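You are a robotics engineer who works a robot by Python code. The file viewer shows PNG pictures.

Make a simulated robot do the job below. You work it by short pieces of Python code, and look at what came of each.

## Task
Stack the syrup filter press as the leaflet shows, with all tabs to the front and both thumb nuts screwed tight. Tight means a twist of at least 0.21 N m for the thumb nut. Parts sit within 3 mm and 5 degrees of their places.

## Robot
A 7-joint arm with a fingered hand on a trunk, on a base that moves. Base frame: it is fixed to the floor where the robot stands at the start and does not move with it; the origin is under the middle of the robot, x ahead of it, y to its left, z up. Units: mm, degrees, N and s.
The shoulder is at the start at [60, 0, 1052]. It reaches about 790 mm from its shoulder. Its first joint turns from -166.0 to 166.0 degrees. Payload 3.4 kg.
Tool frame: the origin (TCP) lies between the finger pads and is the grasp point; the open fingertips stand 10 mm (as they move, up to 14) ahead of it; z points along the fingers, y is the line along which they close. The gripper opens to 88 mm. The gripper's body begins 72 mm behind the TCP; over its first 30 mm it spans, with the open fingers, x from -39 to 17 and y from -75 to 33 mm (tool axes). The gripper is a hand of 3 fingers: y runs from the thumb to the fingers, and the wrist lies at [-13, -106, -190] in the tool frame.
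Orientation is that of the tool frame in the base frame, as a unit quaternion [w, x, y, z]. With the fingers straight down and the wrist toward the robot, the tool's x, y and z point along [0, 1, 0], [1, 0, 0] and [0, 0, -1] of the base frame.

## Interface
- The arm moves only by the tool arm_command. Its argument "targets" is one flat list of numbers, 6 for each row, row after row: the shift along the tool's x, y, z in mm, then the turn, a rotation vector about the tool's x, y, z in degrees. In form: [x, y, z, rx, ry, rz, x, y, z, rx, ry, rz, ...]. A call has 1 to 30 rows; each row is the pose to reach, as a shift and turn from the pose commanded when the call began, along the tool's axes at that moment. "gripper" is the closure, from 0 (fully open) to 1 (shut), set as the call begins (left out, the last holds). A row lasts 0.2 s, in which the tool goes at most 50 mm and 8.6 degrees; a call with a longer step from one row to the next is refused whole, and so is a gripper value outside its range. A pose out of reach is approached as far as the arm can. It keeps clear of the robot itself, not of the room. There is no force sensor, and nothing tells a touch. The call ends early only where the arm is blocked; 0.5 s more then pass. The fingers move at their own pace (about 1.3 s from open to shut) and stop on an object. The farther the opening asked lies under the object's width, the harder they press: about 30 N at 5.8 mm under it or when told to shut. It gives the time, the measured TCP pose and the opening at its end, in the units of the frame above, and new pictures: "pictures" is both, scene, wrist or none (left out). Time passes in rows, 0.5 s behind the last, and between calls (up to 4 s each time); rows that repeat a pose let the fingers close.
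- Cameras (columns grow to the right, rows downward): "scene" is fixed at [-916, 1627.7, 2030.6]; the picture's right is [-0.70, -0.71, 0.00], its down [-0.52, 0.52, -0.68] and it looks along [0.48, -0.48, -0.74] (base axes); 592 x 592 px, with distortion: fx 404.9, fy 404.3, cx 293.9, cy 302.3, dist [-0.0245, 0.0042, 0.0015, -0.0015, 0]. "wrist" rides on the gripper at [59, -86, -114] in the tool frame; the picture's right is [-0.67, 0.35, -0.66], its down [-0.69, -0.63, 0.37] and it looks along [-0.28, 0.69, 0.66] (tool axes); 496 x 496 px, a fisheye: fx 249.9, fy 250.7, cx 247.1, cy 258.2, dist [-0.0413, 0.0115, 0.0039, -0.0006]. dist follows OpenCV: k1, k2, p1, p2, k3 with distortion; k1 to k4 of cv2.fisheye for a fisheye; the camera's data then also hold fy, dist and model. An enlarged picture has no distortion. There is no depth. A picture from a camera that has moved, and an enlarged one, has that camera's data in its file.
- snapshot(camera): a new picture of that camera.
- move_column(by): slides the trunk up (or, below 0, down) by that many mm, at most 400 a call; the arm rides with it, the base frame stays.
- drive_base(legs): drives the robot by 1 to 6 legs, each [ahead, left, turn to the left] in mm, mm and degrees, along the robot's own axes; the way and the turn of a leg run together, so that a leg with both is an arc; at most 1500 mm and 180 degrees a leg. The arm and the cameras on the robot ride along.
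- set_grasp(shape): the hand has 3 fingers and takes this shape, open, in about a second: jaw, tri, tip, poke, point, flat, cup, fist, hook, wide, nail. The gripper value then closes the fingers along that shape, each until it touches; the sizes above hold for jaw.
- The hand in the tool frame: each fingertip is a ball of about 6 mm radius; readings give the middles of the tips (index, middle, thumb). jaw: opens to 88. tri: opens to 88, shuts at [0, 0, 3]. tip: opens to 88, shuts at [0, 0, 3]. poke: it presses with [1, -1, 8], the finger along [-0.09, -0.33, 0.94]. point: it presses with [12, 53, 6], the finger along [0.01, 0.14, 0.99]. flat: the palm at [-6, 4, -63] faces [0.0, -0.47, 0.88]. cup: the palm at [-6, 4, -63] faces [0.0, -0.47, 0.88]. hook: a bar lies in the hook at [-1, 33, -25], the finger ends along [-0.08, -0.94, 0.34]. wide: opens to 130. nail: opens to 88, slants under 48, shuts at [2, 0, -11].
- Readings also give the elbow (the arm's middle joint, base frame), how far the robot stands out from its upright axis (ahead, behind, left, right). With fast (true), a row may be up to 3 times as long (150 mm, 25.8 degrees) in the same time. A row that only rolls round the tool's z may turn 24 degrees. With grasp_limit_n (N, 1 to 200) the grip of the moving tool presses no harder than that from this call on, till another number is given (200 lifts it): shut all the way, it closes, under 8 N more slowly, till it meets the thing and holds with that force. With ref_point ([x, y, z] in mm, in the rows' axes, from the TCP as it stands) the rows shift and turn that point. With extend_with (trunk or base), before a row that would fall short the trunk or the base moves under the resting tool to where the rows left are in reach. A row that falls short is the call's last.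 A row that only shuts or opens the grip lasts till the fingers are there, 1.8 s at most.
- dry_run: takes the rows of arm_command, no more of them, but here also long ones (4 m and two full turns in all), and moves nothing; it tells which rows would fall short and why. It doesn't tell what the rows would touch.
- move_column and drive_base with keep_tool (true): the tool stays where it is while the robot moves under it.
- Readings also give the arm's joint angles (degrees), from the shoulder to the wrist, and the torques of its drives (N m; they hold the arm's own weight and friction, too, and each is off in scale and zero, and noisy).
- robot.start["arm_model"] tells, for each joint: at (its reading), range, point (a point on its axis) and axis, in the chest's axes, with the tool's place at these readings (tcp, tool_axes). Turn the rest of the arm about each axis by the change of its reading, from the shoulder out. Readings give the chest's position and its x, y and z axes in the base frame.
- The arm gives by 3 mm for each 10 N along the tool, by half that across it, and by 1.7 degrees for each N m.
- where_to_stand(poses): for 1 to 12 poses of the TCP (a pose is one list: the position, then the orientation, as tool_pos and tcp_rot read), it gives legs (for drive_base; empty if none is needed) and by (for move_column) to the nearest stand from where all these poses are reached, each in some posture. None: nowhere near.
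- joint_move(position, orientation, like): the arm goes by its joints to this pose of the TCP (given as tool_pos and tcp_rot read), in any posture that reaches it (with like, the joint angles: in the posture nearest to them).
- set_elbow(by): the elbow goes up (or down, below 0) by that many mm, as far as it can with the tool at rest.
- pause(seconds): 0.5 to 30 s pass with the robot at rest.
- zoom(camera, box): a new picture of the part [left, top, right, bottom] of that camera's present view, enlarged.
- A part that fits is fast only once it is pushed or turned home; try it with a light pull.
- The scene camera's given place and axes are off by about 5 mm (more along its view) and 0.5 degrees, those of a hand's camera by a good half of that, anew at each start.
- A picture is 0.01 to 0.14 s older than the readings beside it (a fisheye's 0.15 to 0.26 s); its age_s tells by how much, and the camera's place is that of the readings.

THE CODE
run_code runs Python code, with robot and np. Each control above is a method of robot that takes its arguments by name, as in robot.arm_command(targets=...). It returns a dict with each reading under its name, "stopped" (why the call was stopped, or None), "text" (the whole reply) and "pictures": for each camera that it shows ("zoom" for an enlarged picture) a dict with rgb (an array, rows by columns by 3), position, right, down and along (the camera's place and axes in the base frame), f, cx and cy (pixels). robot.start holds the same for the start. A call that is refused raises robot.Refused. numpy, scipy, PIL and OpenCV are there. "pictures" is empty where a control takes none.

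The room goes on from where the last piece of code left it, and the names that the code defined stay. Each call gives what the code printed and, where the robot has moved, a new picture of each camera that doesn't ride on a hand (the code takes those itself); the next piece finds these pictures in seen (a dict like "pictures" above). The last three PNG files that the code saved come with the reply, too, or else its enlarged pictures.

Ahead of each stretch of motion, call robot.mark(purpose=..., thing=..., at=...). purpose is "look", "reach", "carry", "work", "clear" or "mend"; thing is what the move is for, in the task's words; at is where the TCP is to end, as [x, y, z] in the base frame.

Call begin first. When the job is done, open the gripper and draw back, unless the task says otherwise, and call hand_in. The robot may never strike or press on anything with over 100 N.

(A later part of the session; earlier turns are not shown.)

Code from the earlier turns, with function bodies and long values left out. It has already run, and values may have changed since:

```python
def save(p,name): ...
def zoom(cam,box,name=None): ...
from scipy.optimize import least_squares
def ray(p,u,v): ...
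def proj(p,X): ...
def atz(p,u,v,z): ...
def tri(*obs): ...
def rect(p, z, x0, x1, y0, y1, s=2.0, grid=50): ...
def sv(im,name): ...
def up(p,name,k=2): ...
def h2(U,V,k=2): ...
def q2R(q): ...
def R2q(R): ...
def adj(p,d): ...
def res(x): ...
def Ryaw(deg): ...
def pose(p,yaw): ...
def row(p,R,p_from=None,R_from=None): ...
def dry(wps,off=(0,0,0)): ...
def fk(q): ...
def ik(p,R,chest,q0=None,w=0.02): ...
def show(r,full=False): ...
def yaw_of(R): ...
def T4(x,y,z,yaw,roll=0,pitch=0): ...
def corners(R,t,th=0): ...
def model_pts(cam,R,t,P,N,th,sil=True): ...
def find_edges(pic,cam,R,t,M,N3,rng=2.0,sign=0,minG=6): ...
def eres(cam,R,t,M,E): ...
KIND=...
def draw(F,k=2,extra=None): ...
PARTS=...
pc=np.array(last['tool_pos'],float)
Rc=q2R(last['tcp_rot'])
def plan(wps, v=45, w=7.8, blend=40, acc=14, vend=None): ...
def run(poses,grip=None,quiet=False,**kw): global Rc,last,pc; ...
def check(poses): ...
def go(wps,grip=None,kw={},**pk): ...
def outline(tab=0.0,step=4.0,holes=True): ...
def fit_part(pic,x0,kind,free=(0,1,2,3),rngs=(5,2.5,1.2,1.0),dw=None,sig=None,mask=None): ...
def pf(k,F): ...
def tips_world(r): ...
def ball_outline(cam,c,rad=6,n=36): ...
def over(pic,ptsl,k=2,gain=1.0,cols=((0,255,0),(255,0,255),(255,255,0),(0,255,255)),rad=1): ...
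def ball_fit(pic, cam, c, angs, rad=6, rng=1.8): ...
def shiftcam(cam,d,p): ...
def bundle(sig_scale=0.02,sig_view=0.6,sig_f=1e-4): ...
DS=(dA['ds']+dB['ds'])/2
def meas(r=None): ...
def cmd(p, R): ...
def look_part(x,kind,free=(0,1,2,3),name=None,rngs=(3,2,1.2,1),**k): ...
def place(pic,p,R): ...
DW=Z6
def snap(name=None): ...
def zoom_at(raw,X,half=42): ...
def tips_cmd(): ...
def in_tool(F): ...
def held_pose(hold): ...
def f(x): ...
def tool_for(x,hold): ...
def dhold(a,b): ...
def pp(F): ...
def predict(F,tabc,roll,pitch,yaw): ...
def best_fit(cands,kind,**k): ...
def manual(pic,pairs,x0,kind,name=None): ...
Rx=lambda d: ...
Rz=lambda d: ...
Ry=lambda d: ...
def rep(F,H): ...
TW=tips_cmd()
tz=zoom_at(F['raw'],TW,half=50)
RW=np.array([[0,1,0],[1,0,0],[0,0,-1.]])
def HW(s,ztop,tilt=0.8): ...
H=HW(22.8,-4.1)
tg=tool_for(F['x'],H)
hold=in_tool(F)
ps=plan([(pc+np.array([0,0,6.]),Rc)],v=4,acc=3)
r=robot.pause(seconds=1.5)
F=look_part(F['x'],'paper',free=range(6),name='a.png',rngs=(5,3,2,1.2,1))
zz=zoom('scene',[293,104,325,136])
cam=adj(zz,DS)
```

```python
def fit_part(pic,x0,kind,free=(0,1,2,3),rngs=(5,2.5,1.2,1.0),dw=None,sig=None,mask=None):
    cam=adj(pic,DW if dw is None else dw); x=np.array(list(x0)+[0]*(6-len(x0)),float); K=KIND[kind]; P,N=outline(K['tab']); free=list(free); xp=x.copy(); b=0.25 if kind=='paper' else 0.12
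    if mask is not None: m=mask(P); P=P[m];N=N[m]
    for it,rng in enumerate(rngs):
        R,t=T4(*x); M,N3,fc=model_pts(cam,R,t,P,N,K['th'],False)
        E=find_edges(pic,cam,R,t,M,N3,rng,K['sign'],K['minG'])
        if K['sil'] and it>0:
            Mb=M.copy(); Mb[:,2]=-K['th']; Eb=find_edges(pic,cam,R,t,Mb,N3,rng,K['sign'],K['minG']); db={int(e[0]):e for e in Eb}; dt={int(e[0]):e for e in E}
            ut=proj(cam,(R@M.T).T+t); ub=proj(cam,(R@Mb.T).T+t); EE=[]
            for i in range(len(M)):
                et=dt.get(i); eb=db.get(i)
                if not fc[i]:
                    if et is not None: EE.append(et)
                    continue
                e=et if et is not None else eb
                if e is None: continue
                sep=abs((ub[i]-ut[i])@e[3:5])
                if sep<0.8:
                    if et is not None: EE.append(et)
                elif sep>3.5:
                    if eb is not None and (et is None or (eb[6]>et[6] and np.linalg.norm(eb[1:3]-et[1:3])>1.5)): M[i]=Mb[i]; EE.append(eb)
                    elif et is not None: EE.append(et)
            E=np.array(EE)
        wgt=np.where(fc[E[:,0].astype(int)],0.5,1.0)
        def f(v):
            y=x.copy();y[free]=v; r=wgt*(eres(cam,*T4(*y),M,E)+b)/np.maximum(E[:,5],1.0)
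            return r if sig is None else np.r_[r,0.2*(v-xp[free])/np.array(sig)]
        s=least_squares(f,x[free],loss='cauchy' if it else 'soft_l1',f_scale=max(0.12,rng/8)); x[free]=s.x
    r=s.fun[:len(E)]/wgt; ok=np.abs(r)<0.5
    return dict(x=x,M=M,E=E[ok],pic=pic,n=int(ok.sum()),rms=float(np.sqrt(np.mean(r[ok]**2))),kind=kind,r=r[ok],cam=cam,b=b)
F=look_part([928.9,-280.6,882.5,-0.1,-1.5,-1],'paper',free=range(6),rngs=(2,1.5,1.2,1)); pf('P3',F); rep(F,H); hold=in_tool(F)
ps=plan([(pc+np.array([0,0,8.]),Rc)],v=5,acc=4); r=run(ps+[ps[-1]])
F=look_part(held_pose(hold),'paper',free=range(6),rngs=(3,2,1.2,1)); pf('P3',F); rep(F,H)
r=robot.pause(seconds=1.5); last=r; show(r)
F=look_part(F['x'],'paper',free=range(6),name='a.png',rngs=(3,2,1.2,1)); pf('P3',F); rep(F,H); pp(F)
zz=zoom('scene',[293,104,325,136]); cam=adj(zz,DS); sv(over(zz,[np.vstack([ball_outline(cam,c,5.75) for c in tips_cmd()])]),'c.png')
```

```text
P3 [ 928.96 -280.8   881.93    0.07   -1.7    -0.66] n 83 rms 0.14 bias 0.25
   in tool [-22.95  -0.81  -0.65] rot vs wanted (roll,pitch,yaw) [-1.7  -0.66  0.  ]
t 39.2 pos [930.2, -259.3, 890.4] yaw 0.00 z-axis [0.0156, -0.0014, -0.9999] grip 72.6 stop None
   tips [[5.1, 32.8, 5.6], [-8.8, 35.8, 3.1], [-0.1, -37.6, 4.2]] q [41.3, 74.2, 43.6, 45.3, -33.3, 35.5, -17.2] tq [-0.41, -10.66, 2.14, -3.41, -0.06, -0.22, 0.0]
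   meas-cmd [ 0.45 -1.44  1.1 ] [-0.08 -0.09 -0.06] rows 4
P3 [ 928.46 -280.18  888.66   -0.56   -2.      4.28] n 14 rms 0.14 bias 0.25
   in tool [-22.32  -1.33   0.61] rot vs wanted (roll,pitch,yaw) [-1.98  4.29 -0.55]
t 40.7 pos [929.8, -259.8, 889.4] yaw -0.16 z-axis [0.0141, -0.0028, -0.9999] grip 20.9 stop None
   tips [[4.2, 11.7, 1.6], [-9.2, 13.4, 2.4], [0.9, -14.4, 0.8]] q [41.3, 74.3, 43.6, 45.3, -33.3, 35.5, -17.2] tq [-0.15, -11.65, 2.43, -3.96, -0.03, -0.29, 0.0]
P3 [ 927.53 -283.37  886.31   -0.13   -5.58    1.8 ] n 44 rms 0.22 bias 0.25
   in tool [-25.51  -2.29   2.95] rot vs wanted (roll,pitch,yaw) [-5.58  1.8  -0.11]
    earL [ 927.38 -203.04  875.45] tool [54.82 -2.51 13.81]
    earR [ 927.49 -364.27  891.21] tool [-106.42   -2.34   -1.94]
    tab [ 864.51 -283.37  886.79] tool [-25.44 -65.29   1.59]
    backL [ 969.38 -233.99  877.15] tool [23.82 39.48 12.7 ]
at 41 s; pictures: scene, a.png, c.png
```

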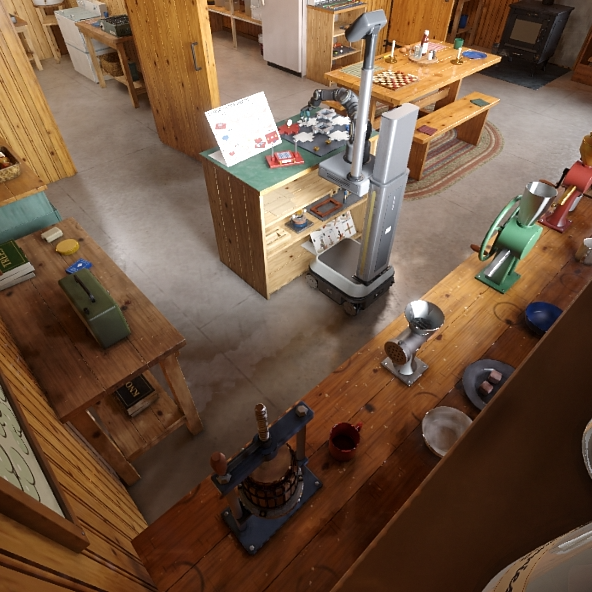

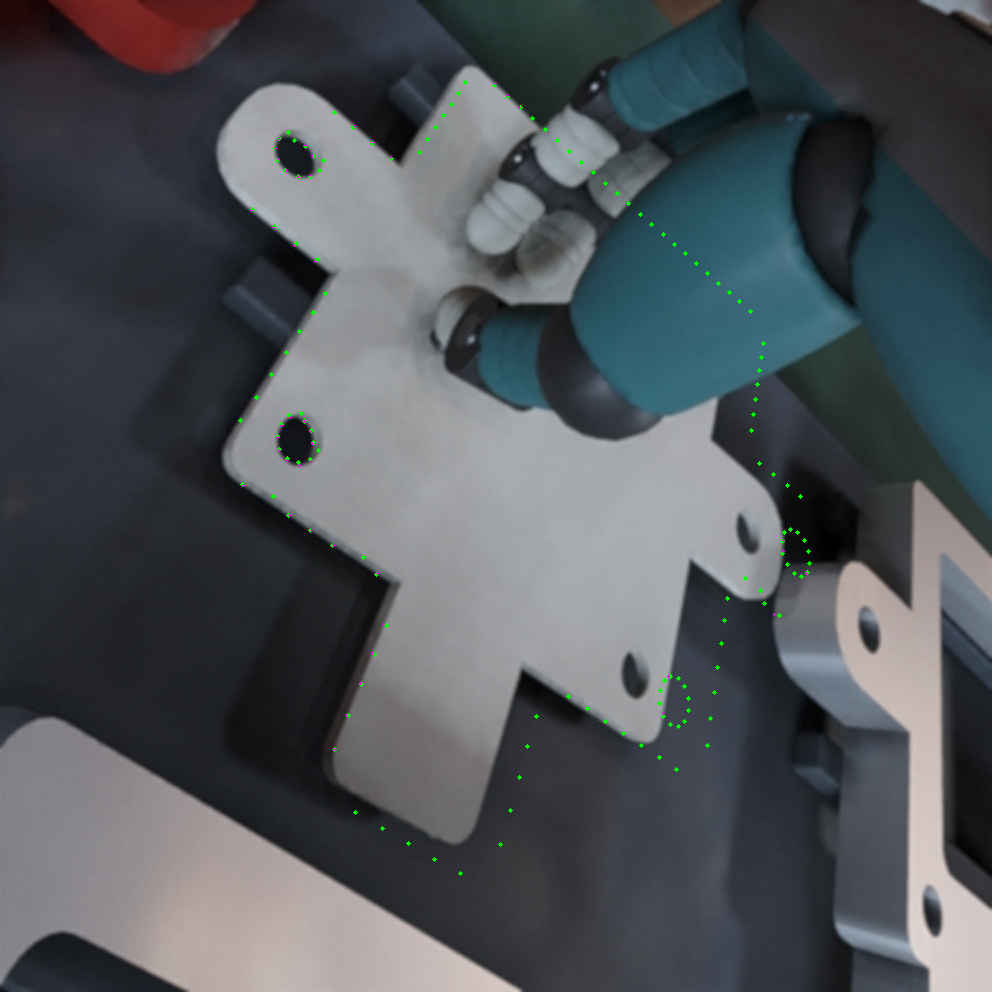

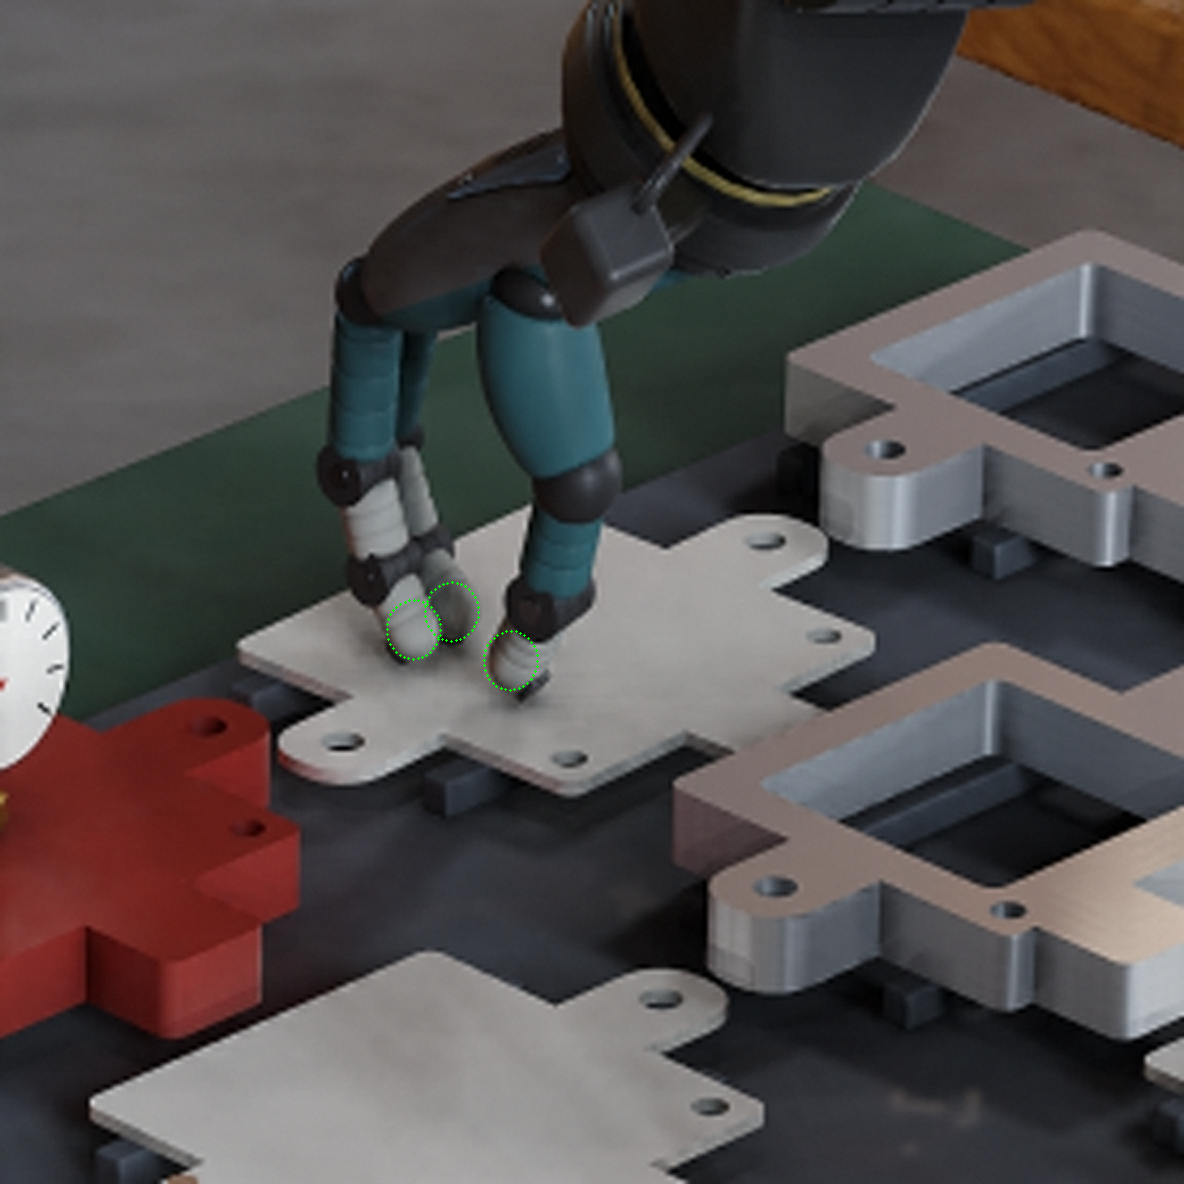

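```python
robot.mark(purpose='mend',thing='first filter paper',at=[930,-258,898])
r=run([(pc+[0,0,4],Rc),(pc+[0,0,8],Rc)])
r=run([(pc,Rc)]*2,grip=1-114/130,grasp_limit_n=200)
r=run([(pc,Rc)]) if r['grip_width']<110 else r
F=best_fit([[929,-284,879.4,-1,0,0],[929,-281,879.4,0,0,0]],'paper'); pf('P3',F); sv(draw(F),'a.png')
zz=zoom('scene',[293,104,325,136]); cam=adj(zz,DS); sv(over(zz,[np.vstack([ball_outline(cam,c,5.75) for c in tips_cmd()])]),'c.png')
```

```text
t 41.8 pos [931.0, -259.2, 898.3] yaw -0.16 z-axis [0.0141, -0.0028, -0.9999] grip 0.0 stop None
   tips [[4.4, 3.9, 4.3], [-8.9, 2.7, 2.6], [-0.3, -6.4, 3.3]] q [41.5, 73.3, 43.7, 45.6, -33.1, 36.1, -17.0] tq [-0.32, -11.94, 2.58, -4.37, -0.01, -0.49, -0.03]
   meas-cmd [ 1.25 -1.34  1.  ] [-0.16 -0.01 -0.22] rows 2
t 43.1 pos [931.1, -259.2, 898.2] yaw -0.16 z-axis [0.0141, -0.0028, -0.9999] grip 112.9 stop None
   tips [[5.3, 62.7, -5.3], [-9.2, 62.2, -4.8], [1.5, -63.8, -6.2]] q [41.5, 73.3, 43.7, 45.6, -33.1, 36.1, -17.0] tq [-0.3, -11.81, 2.59, -4.5, -0.02, -0.47, -0.02]
   meas-cmd [ 1.35 -1.34  0.9 ] [-0.16 -0.01 -0.22] rows 2
P3 [ 930.42 -283.5   879.2     2.34    0.17   -0.06] n 85 rms 0.14 bias 0.25
at 43 s; pictures: scene, a.png, c.png
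```

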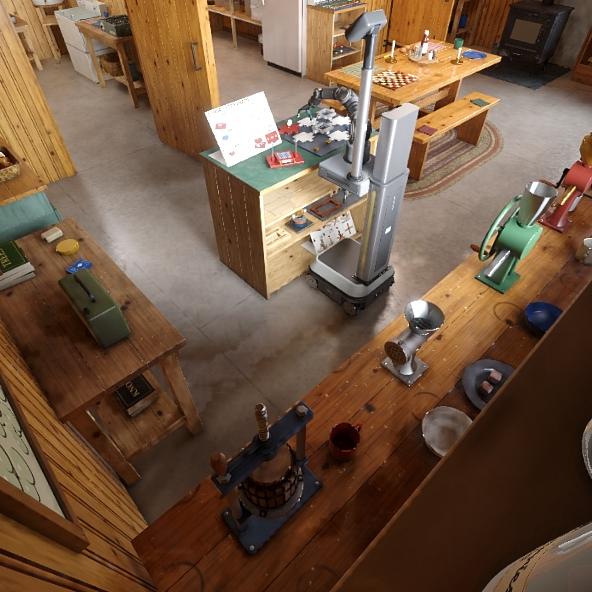

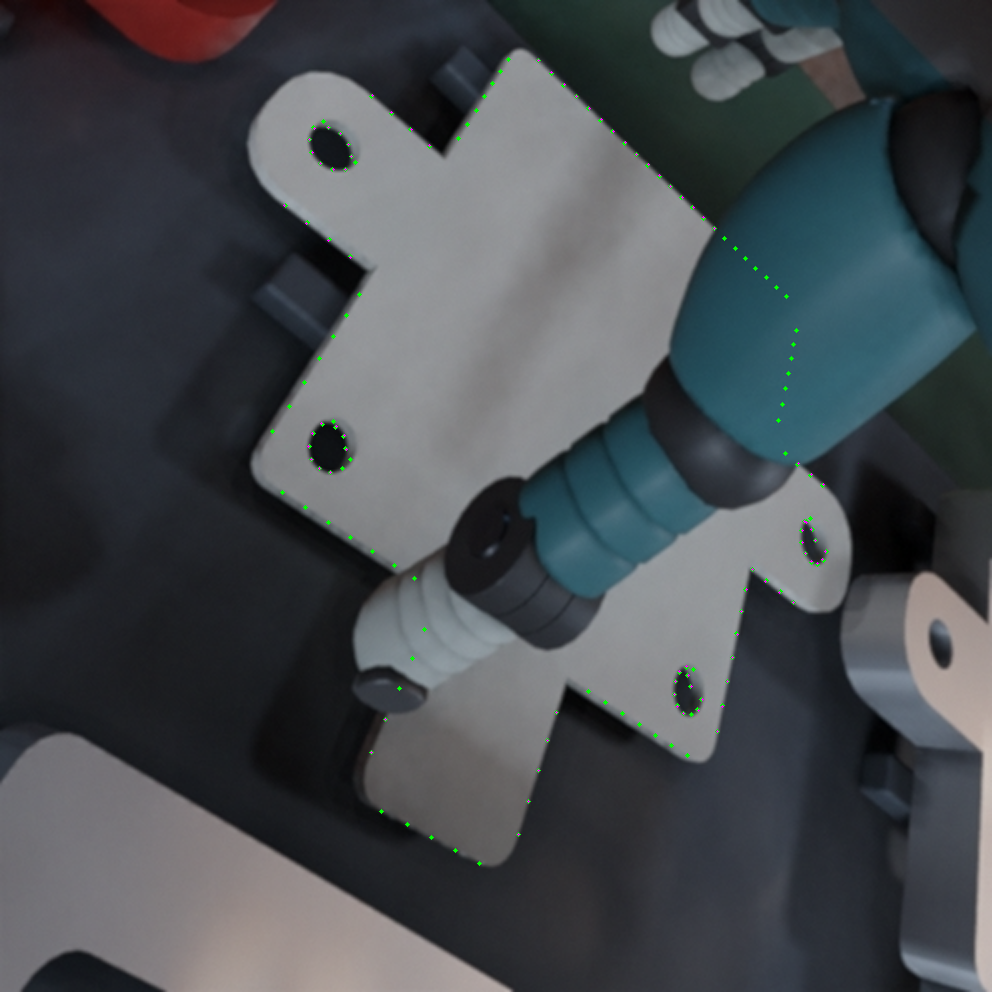

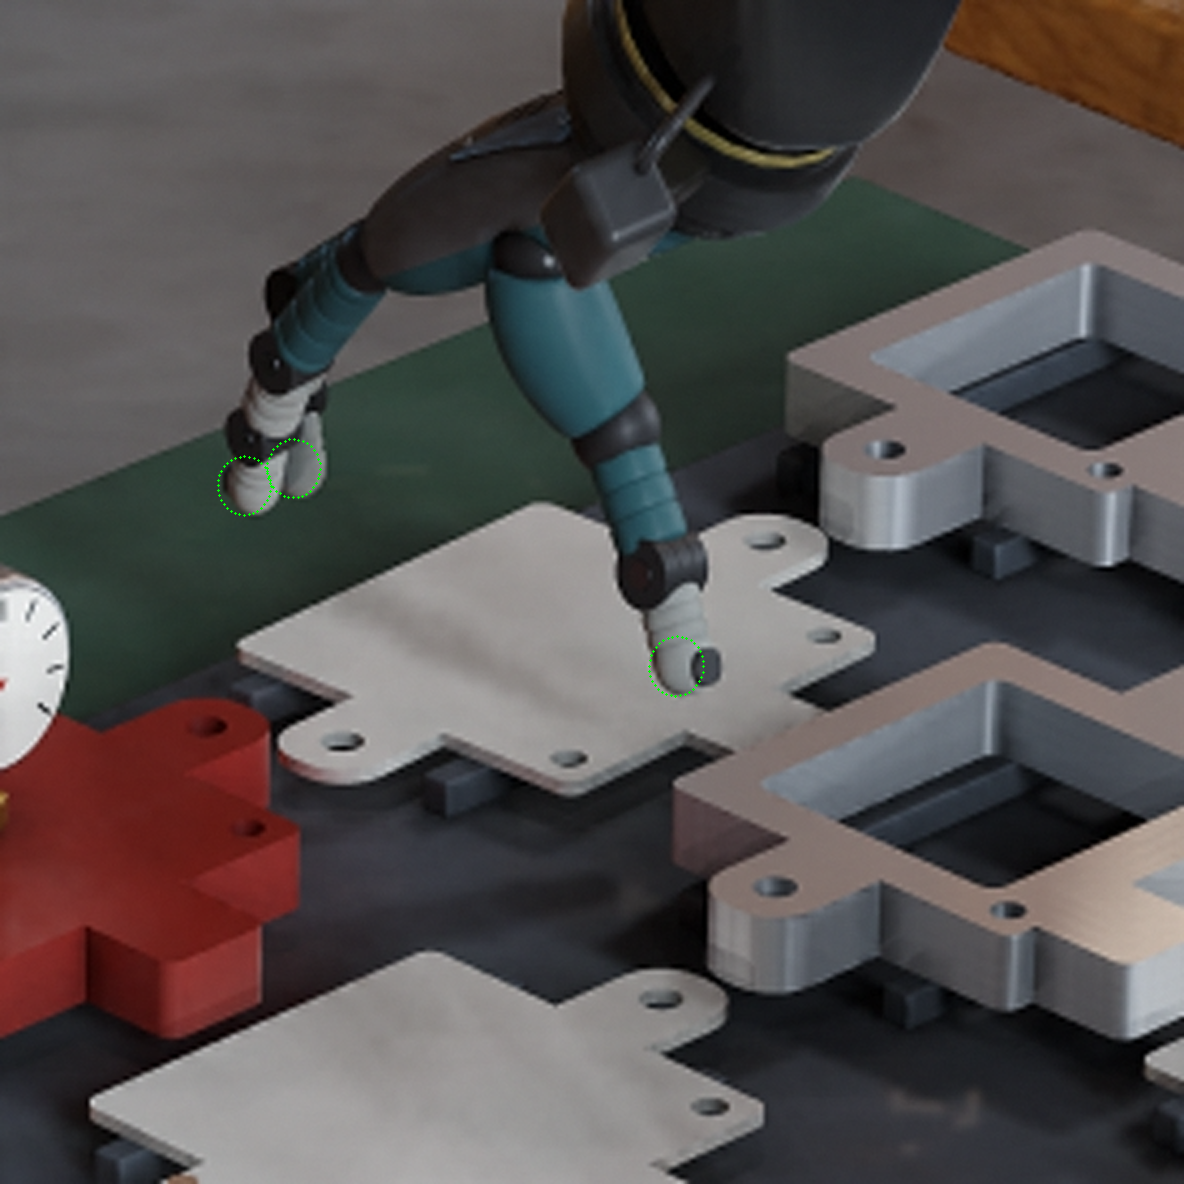

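```python
H=HW(25.5,-3.0,1.7); tg=tool_for([*F['x'][:4],0,0],H); print(tg[0])
robot.mark(purpose='mend',thing='first filter paper',at=[float(v) for v in tg[0]])
ps=plan([(tg[0]+[0,0,10],tg[1]),tg],v=8,acc=4,blend=3); r=run(ps+[ps[-1]])
F=look_part(F['x'],'paper',free=range(6)); pf('P3',F); rep(F,H)
tg=tool_for([*F['x'][:4],0,0],H); print(tg[0]-pc)
r=run([tg]*4,grip=1-84/130,grasp_limit_n=4)
F=look_part(F['x'],'paper',free=range(6)); pf('P3',F); rep(F,H)
r=robot.pause(seconds=1.0); last=r; show(r)
F=look_part(F['x'],'paper',free=range(6),name='a.png'); pf('P3',F); rep(F,H)
TW=tips_cmd(); tz=zoom_at(F['raw'],TW[:2],half=35); sv(over(tz,[np.vstack([ball_outline(tz,c,5.75) for c in TW])],gain=1.3),'b.png')
zz=zoom('scene',[293,104,325,136]); cam=adj(zz,DS); sv(over(zz,[np.vstack([ball_outline(cam,c,5.75) for c in tips_cmd()])]),'c.png')
```

```text
[ 929.17 -258.03  876.19]
t 44.6 pos [929.4, -259.7, 876.0] yaw 2.43 z-axis [0.0269, -0.0008, -0.9996] grip 112.9 stop None
   tips [[5.3, 62.7, -5.3], [-9.2, 62.2, -4.8], [1.5, -63.8, -6.2]] q [43.4, 77.9, 48.9, 44.7, -37.6, 35.2, -20.3] tq [0.18, -11.41, 2.99, -3.46, -0.04, -0.45, 0.03]
   meas-cmd [ 0.23 -1.67 -0.19] [-0.12  0.16  0.08] rows 5
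P3 [ 930.98 -282.45  878.94    2.17    0.08   -0.21] n 93 rms 0.15 bias 0.25
   in tool [-24.47   0.89  -2.72] rot vs wanted (roll,pitch,yaw) [ 0.08 -0.21 -0.17]
[ 0.63  1.06 -0.26]
t 45.8 pos [929.3, -258.6, 877.5] yaw 2.43 z-axis [0.0339, 0.0007, -0.9994] grip 91.4 stop None
   tips [[4.7, 53.2, 1.3], [-9.3, 52.7, 2.2], [-0.4, -56.6, -2.0]] q [43.4, 77.7, 48.9, 45.1, -37.6, 34.7, -19.9] tq [0.15, -10.63, 2.33, -2.46, -0.1, -0.14, -0.04]
   meas-cmd [-0.5  -1.62  1.57] [-0.03 -0.25  0.26] rows 4
P3 [ 930.06 -283.07  877.32    1.59   -0.02    0.09] n 89 rms 0.16 bias 0.25
   in tool [-26.09  -0.69  -1.41] rot vs wanted (roll,pitch,yaw) [-0.02  0.09 -0.59]
t 46.8 pos [929.3, -258.6, 877.5] yaw 2.43 z-axis [0.0339, 0.0007, -0.9994] grip 91.4 stop None
   tips [[4.7, 53.2, 1.3], [-9.3, 52.7, 2.2], [-0.4, -56.6, -2.0]] q [43.4, 77.7, 48.9, 45.2, -37.6, 34.6, -19.9] tq [-0.24, -10.38, 2.21, -2.74, -0.11, -0.12, -0.06]
P3 [ 930.   -283.    877.23    1.7    -0.      0.22] n 90 rms 0.16 bias 0.25
   in tool [-26.01  -0.74  -1.32] rot vs wanted (roll,pitch,yaw) [-0.    0.22 -0.48]
at 47 s; pictures: scene, a.png, b.png, c.png
```

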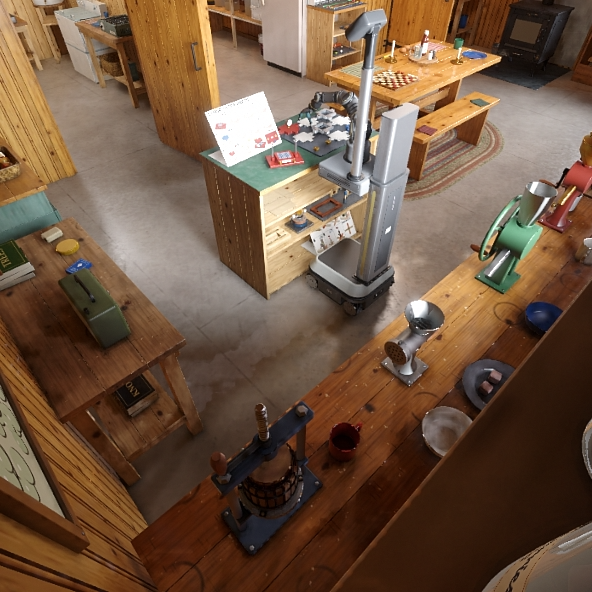

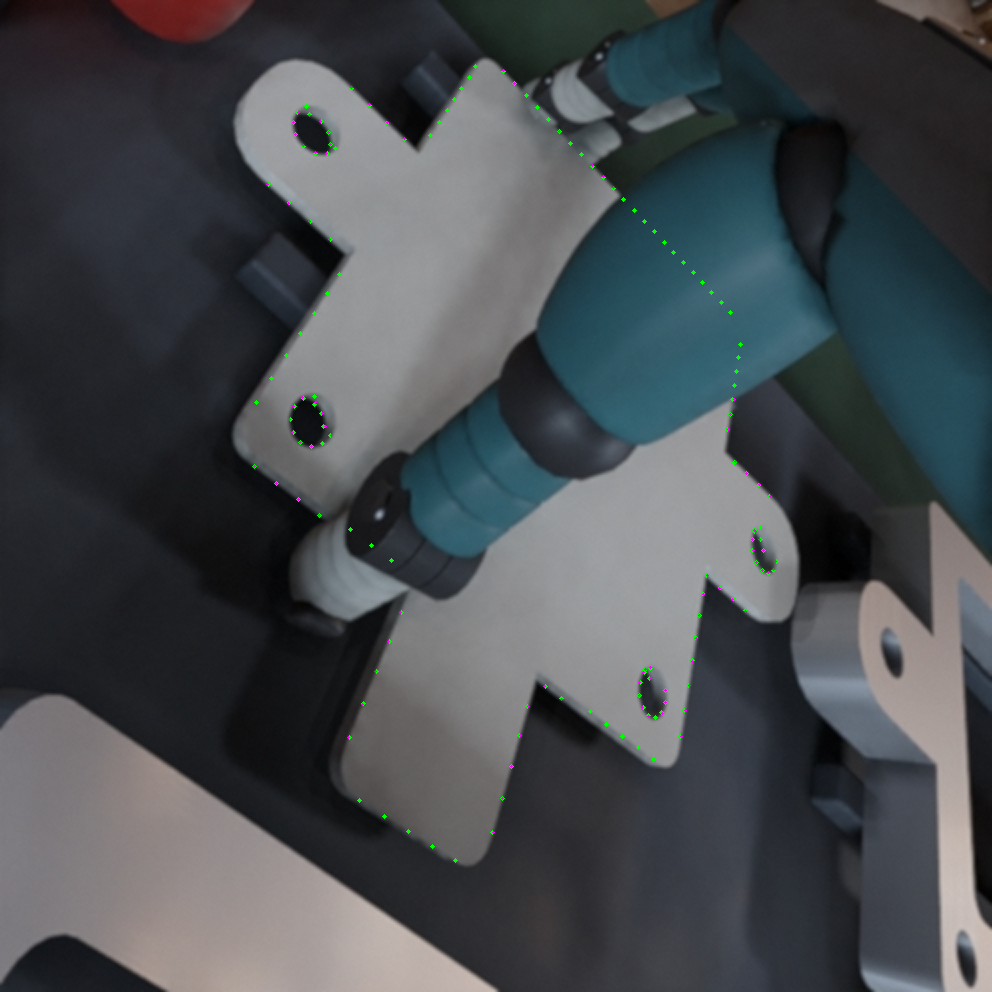

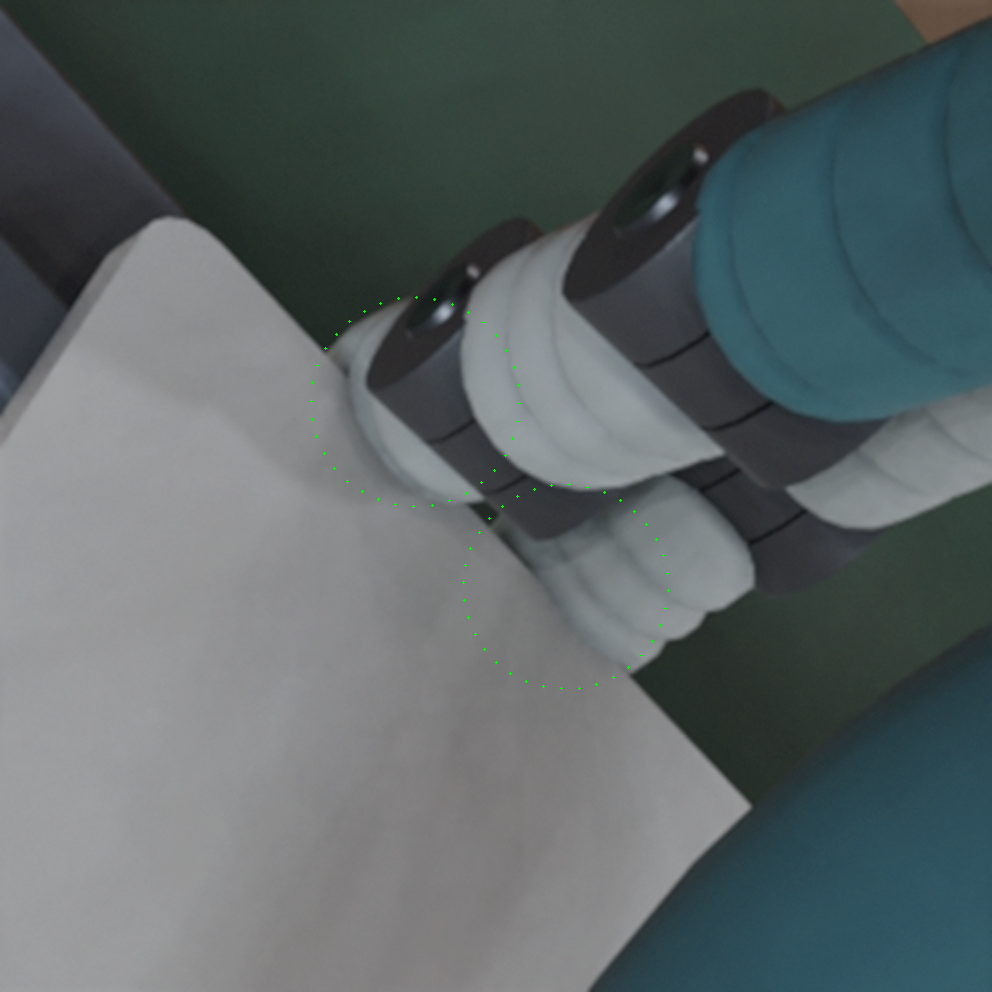

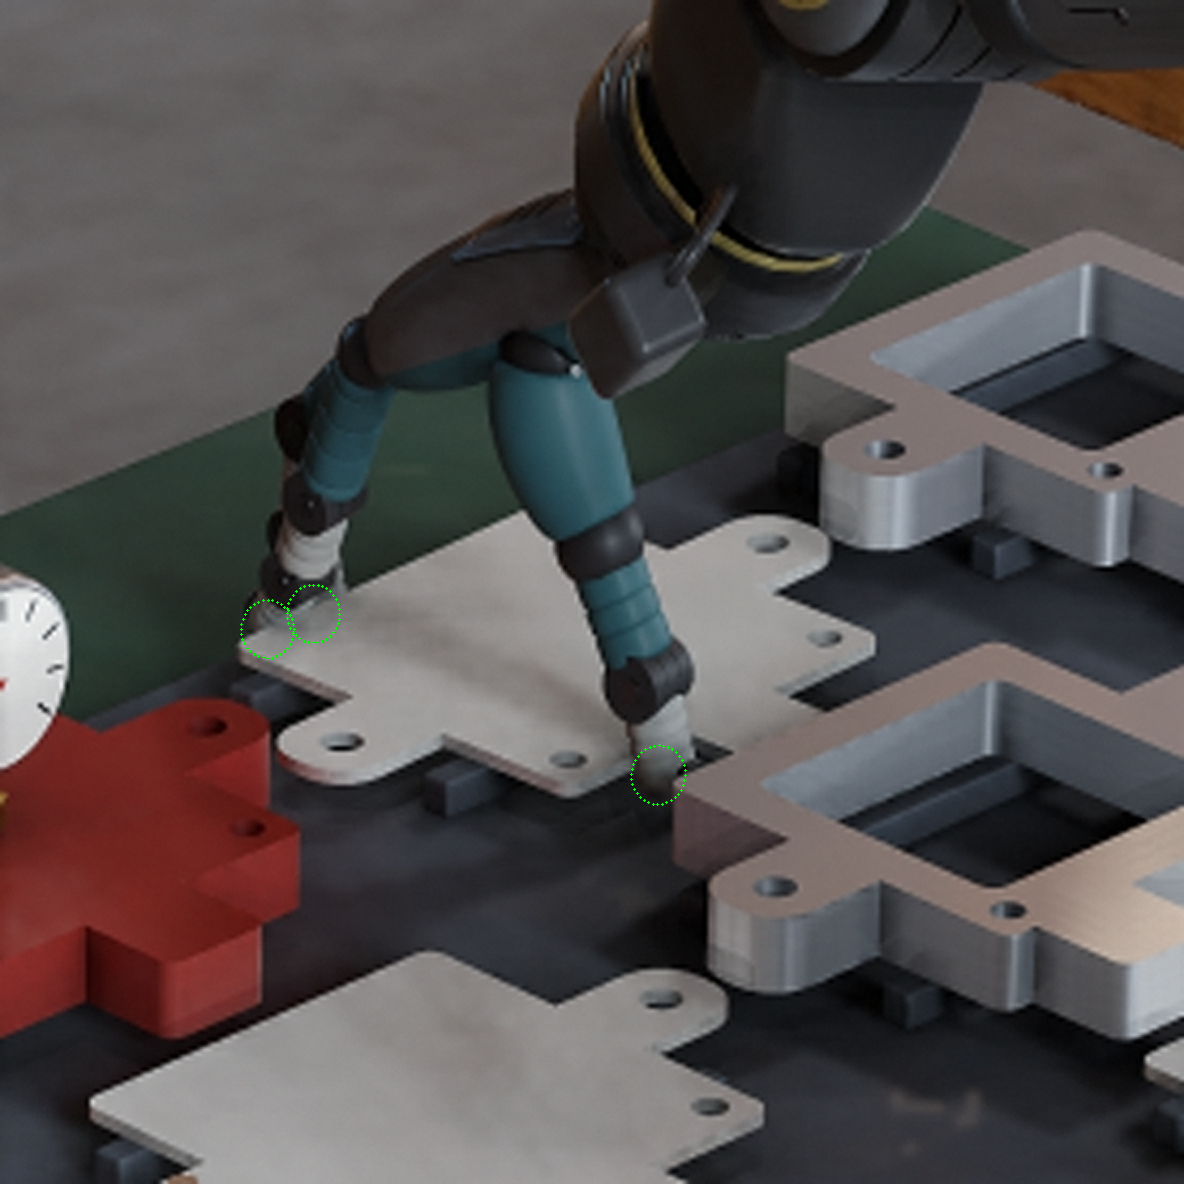

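```python
hold=in_tool(F)
robot.mark(purpose='carry',thing='first filter paper',at=[698,177,895])
ps=plan([(pc+np.array([0,0,8.]),Rc)],v=5,acc=4); r=run(ps+[ps[-1]])
F=look_part(held_pose(hold),'paper',free=range(6),rngs=(3,2,1.2,1)); pf('P3',F); rep(F,H)
r=robot.pause(seconds=1.0); last=r; show(r)
F=look_part(F['x'],'paper',free=range(6),name='a.png',rngs=(3,2,1.2,1)); pf('P3',F); rep(F,H); pp(F)
zz=zoom('scene',[293,104,325,136]); cam=adj(zz,DS); sv(over(zz,[np.vstack([ball_outline(cam,c,5.75) for c in tips_cmd()])]),'c.png')
```

```text
t 47.8 pos [930.6, -257.2, 884.8] yaw 2.35 z-axis [0.0255, 0.0005, -0.9997] grip 91.4 stop None
   tips [[5.5, 52.2, 1.7], [-10.0, 53.0, 1.7], [0.2, -56.5, -0.5]] q [43.7, 76.5, 48.7, 46.1, -37.5, 35.1, -19.4] tq [-0.03, -12.19, 2.77, -3.55, -0.02, -0.48, 0.02]
   meas-cmd [ 0.8  -0.22  0.87] [-0.04  0.24  0.18] rows 4
P3 [ 931.75 -283.2   885.56    2.37   -7.42   -0.28] n 36 rms 0.17 bias 0.25
   in tool [-26.27   1.01  -1.6 ] rot vs wanted (roll,pitch,yaw) [-7.42 -0.29  0.17]
t 48.8 pos [930.5, -257.3, 884.8] yaw 2.35 z-axis [0.0255, 0.0005, -0.9997] grip 91.4 stop None
   tips [[5.5, 52.2, 1.7], [-10.0, 53.0, 1.7], [0.2, -56.5, -0.5]] q [43.7, 76.5, 48.7, 46.1, -37.5, 35.1, -19.4] tq [-0.26, -11.81, 2.92, -3.91, -0.01, -0.5, -0.01]
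P3 [ 930.92 -282.65  888.53    1.83  -10.31    1.29] n 97 rms 0.15 bias 0.25
   in tool [-25.7    0.28  -4.59] rot vs wanted (roll,pitch,yaw) [-10.31   1.31  -0.23]
    earL [ 928.01 -203.55  871.08] tool [53.45 -0.15 12.85]
    earR [ 933.74 -362.83  900.08] tool [-105.93    0.4   -16.14]
    tab [ 867.95 -284.93  888.47] tool [-25.59 -62.71  -6.4 ]
    backL [ 971.07 -232.69  875.69] tool [22.7  41.9   9.49]
at 49 s; pictures: scene, a.png, c.png
```

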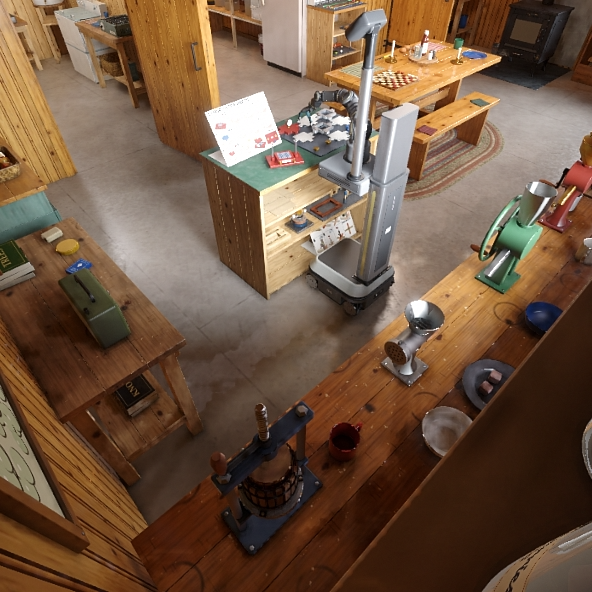

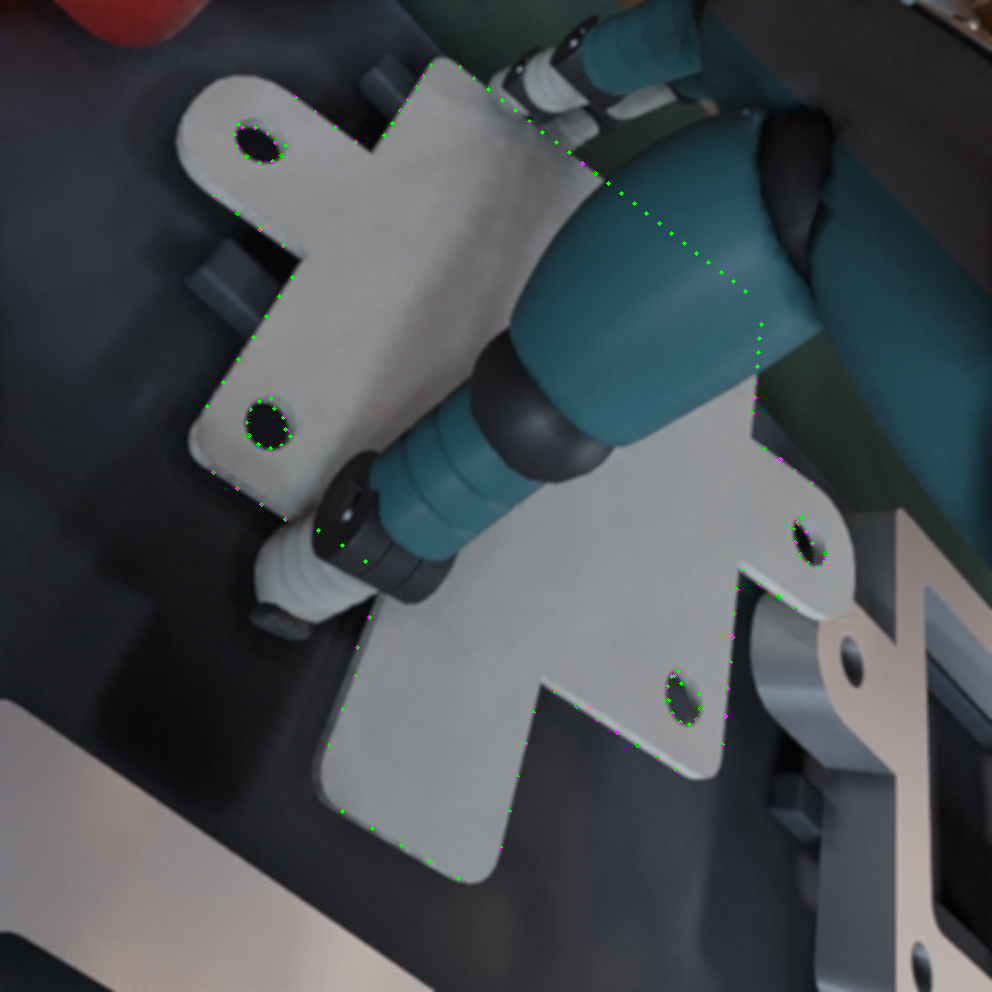

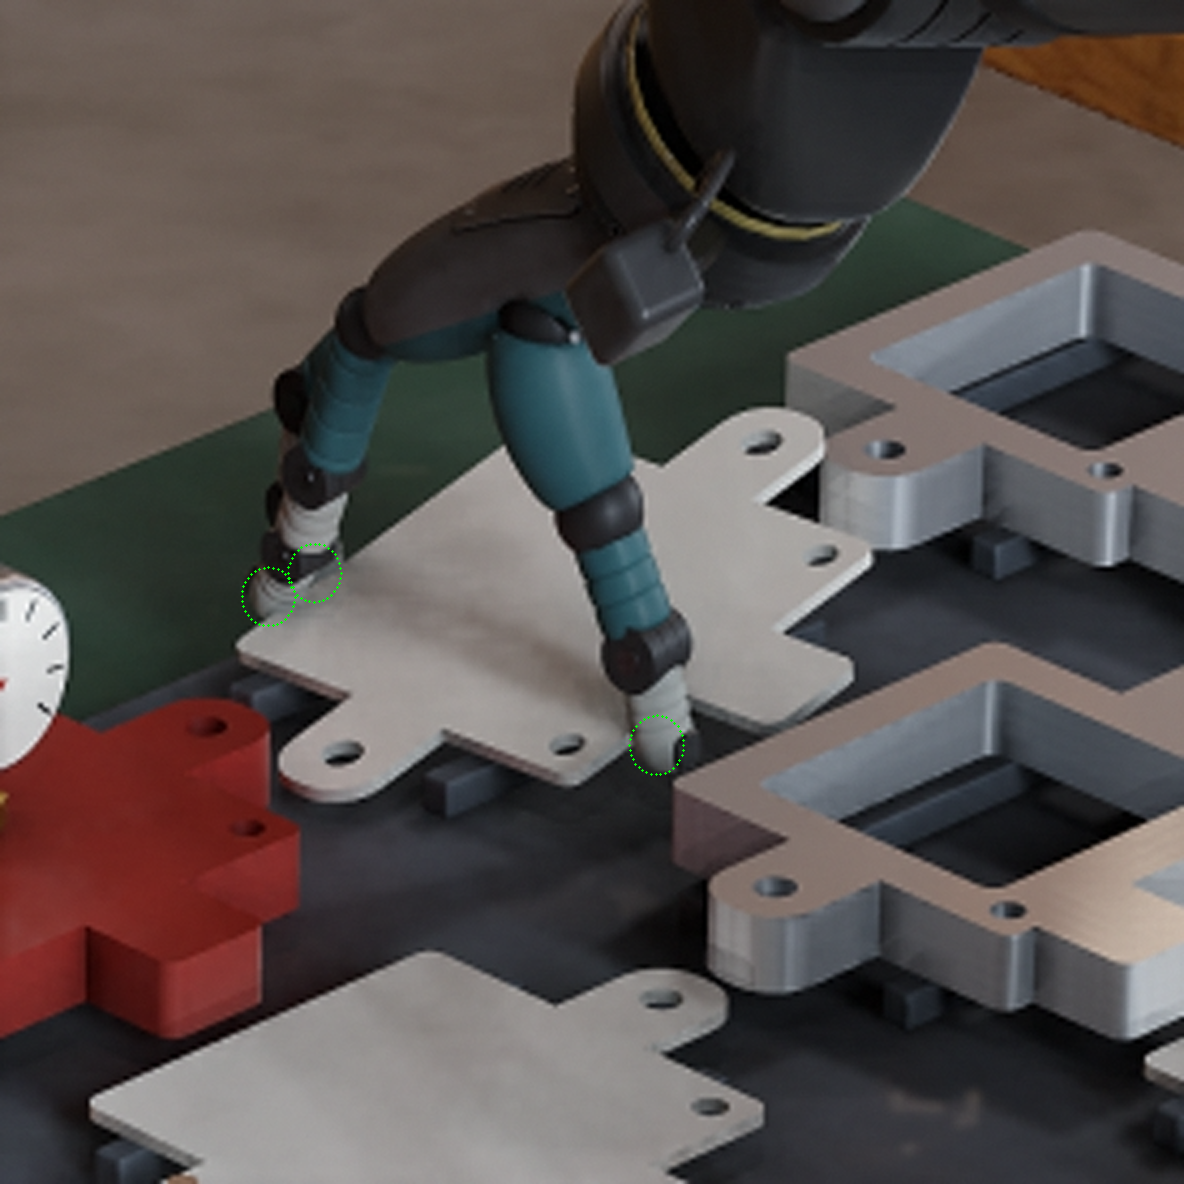

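```python
def contacts(F):
    R,t=T4(*F['x']); print('   tips in part frame',((tips_cmd()-t)@R).round(1).tolist())
for i in range(3):
    F=look_part(F['x'],'paper',free=range(6),rngs=(2,1.5,1.2,1)); pf(last['clock'],F); contacts(F)
    if i<2: r=robot.pause(seconds=1.0); last=r; show(r)
TW=tips_cmd(); tz=zoom_at(F['raw'],TW[:2],half=35); sv(over(tz,[np.vstack([ball_outline(tz,c,5.75) for c in TW])],gain=1.3),'b.png')
tz=zoom_at(F['raw'],TW[2:],half=40); sv(over(tz,[np.vstack([ball_outline(tz,c,7) for c in TW])],gain=1.3),'a.png')
```

```text
48.8 [ 930.92 -282.66  888.58    1.83  -10.3     1.26] n 98 rms 0.15 bias 0.25
   tips in part frame [[52.0, 31.7, 2.0], [52.9, 16.4, -0.7], [-56.6, 26.4, -2.4]]
t 49.8 pos [930.5, -257.3, 884.8] yaw 2.35 z-axis [0.0255, 0.0005, -0.9997] grip 91.3 stop None
   tips [[5.5, 52.2, 1.7], [-9.1, 52.7, 2.6], [0.2, -56.5, -0.5]] q [43.7, 76.5, 48.7, 46.1, -37.5, 35.1, -19.4] tq [-0.15, -11.9, 2.82, -3.94, -0.01, -0.49, -0.01]
49.8 [ 930.91 -282.57  888.33    1.97   -9.88    1.29] n 94 rms 0.16 bias 0.25
   tips in part frame [[52.1, 31.4, 2.0], [52.7, 17.2, -1.3], [-56.6, 26.4, -2.4]]
t 50.8 pos [930.5, -257.3, 884.8] yaw 2.35 z-axis [0.0255, 0.0005, -0.9997] grip 90.1 stop None
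   tips [[5.5, 52.2, 1.7], [-10.4, 53.0, 2.8], [1.1, -56.1, -0.5]] q [43.7, 76.5, 48.7, 46.1, -37.5, 35.1, -19.4] tq [-0.25, -11.8, 2.83, -3.93, -0.01, -0.52, 0.0]
50.8 [ 930.84 -282.58  888.29    2.     -9.83    1.31] n 93 rms 0.15 bias 0.25
   tips in part frame [[52.1, 31.4, 2.1], [53.1, 15.9, -1.7], [-56.1, 27.3, -2.2]]
at 51 s; pictures: scene, b.png, a.png
```

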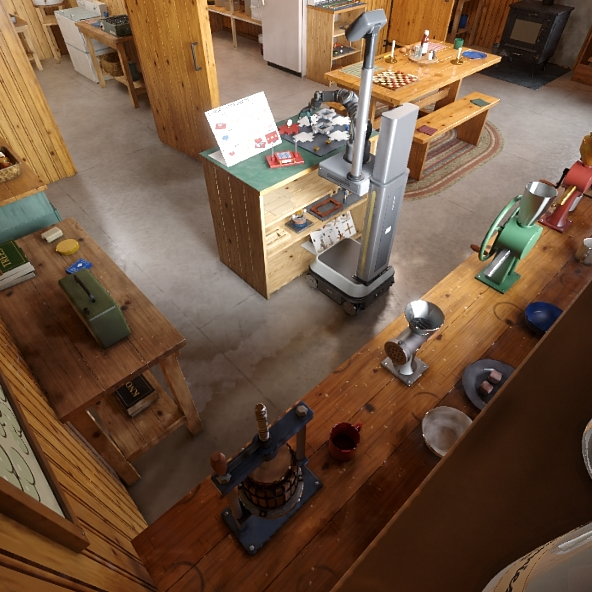

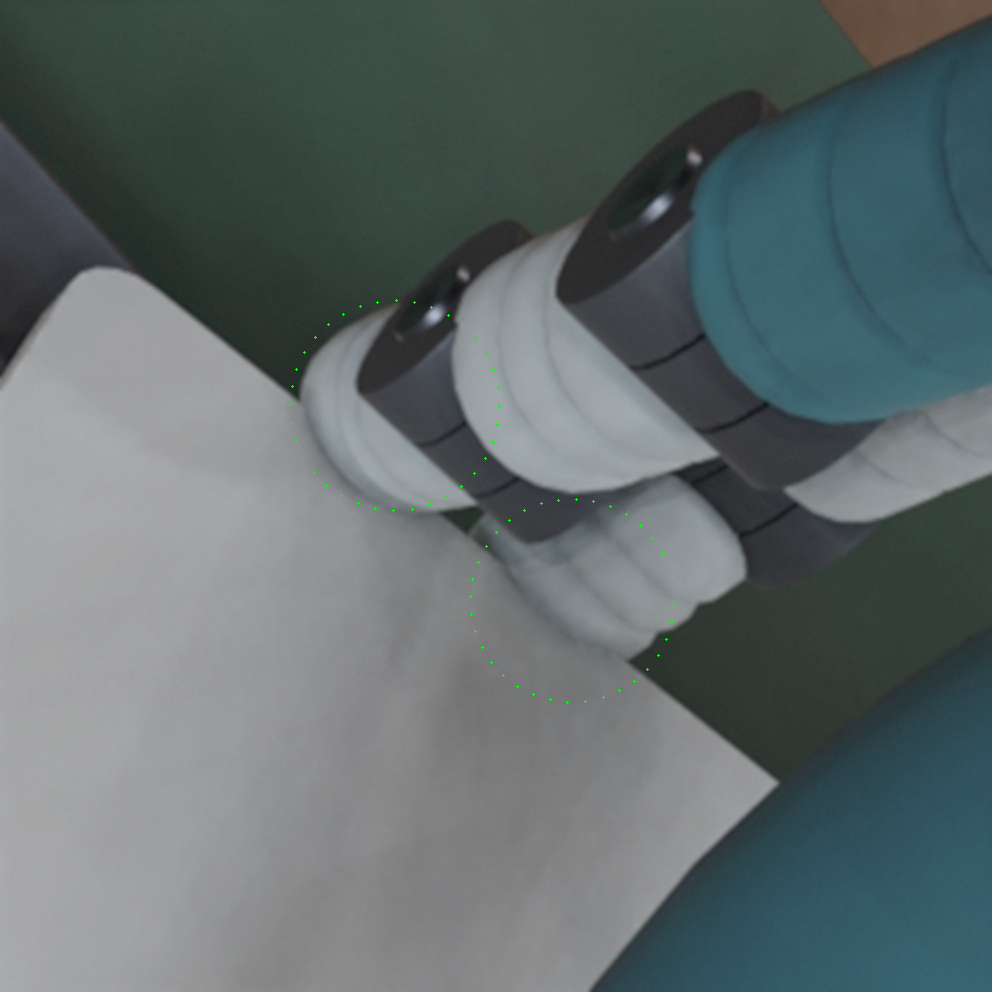

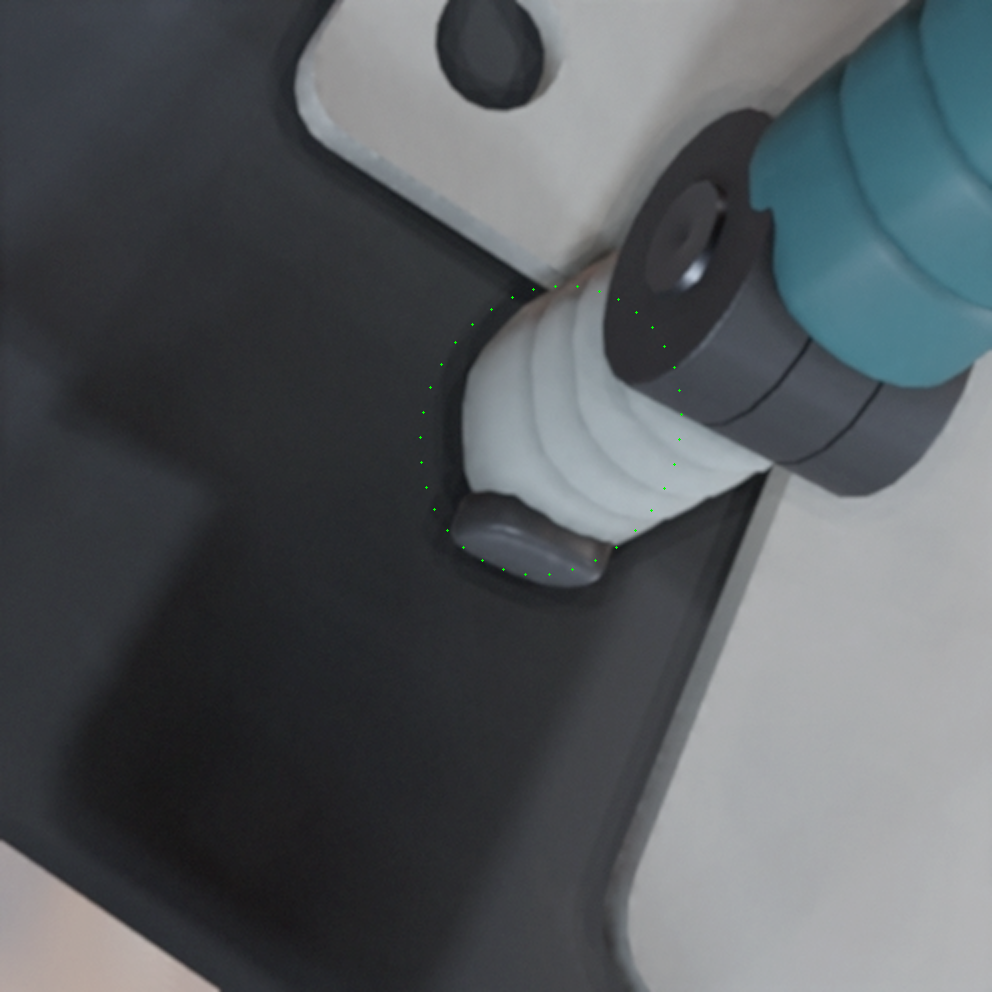

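```python
zs=zoom('scene',[295,111,311,127]); up(zs,'a.png')
tzf=zoom_at(F['raw'],TW[:2],half=42); up(tzf,'b.png')
zt=zoom('scene',[303,114,319,130]); up(zt,'c.png')
```

```text
at 51 s; pictures: a.png, b.png, c.png
```

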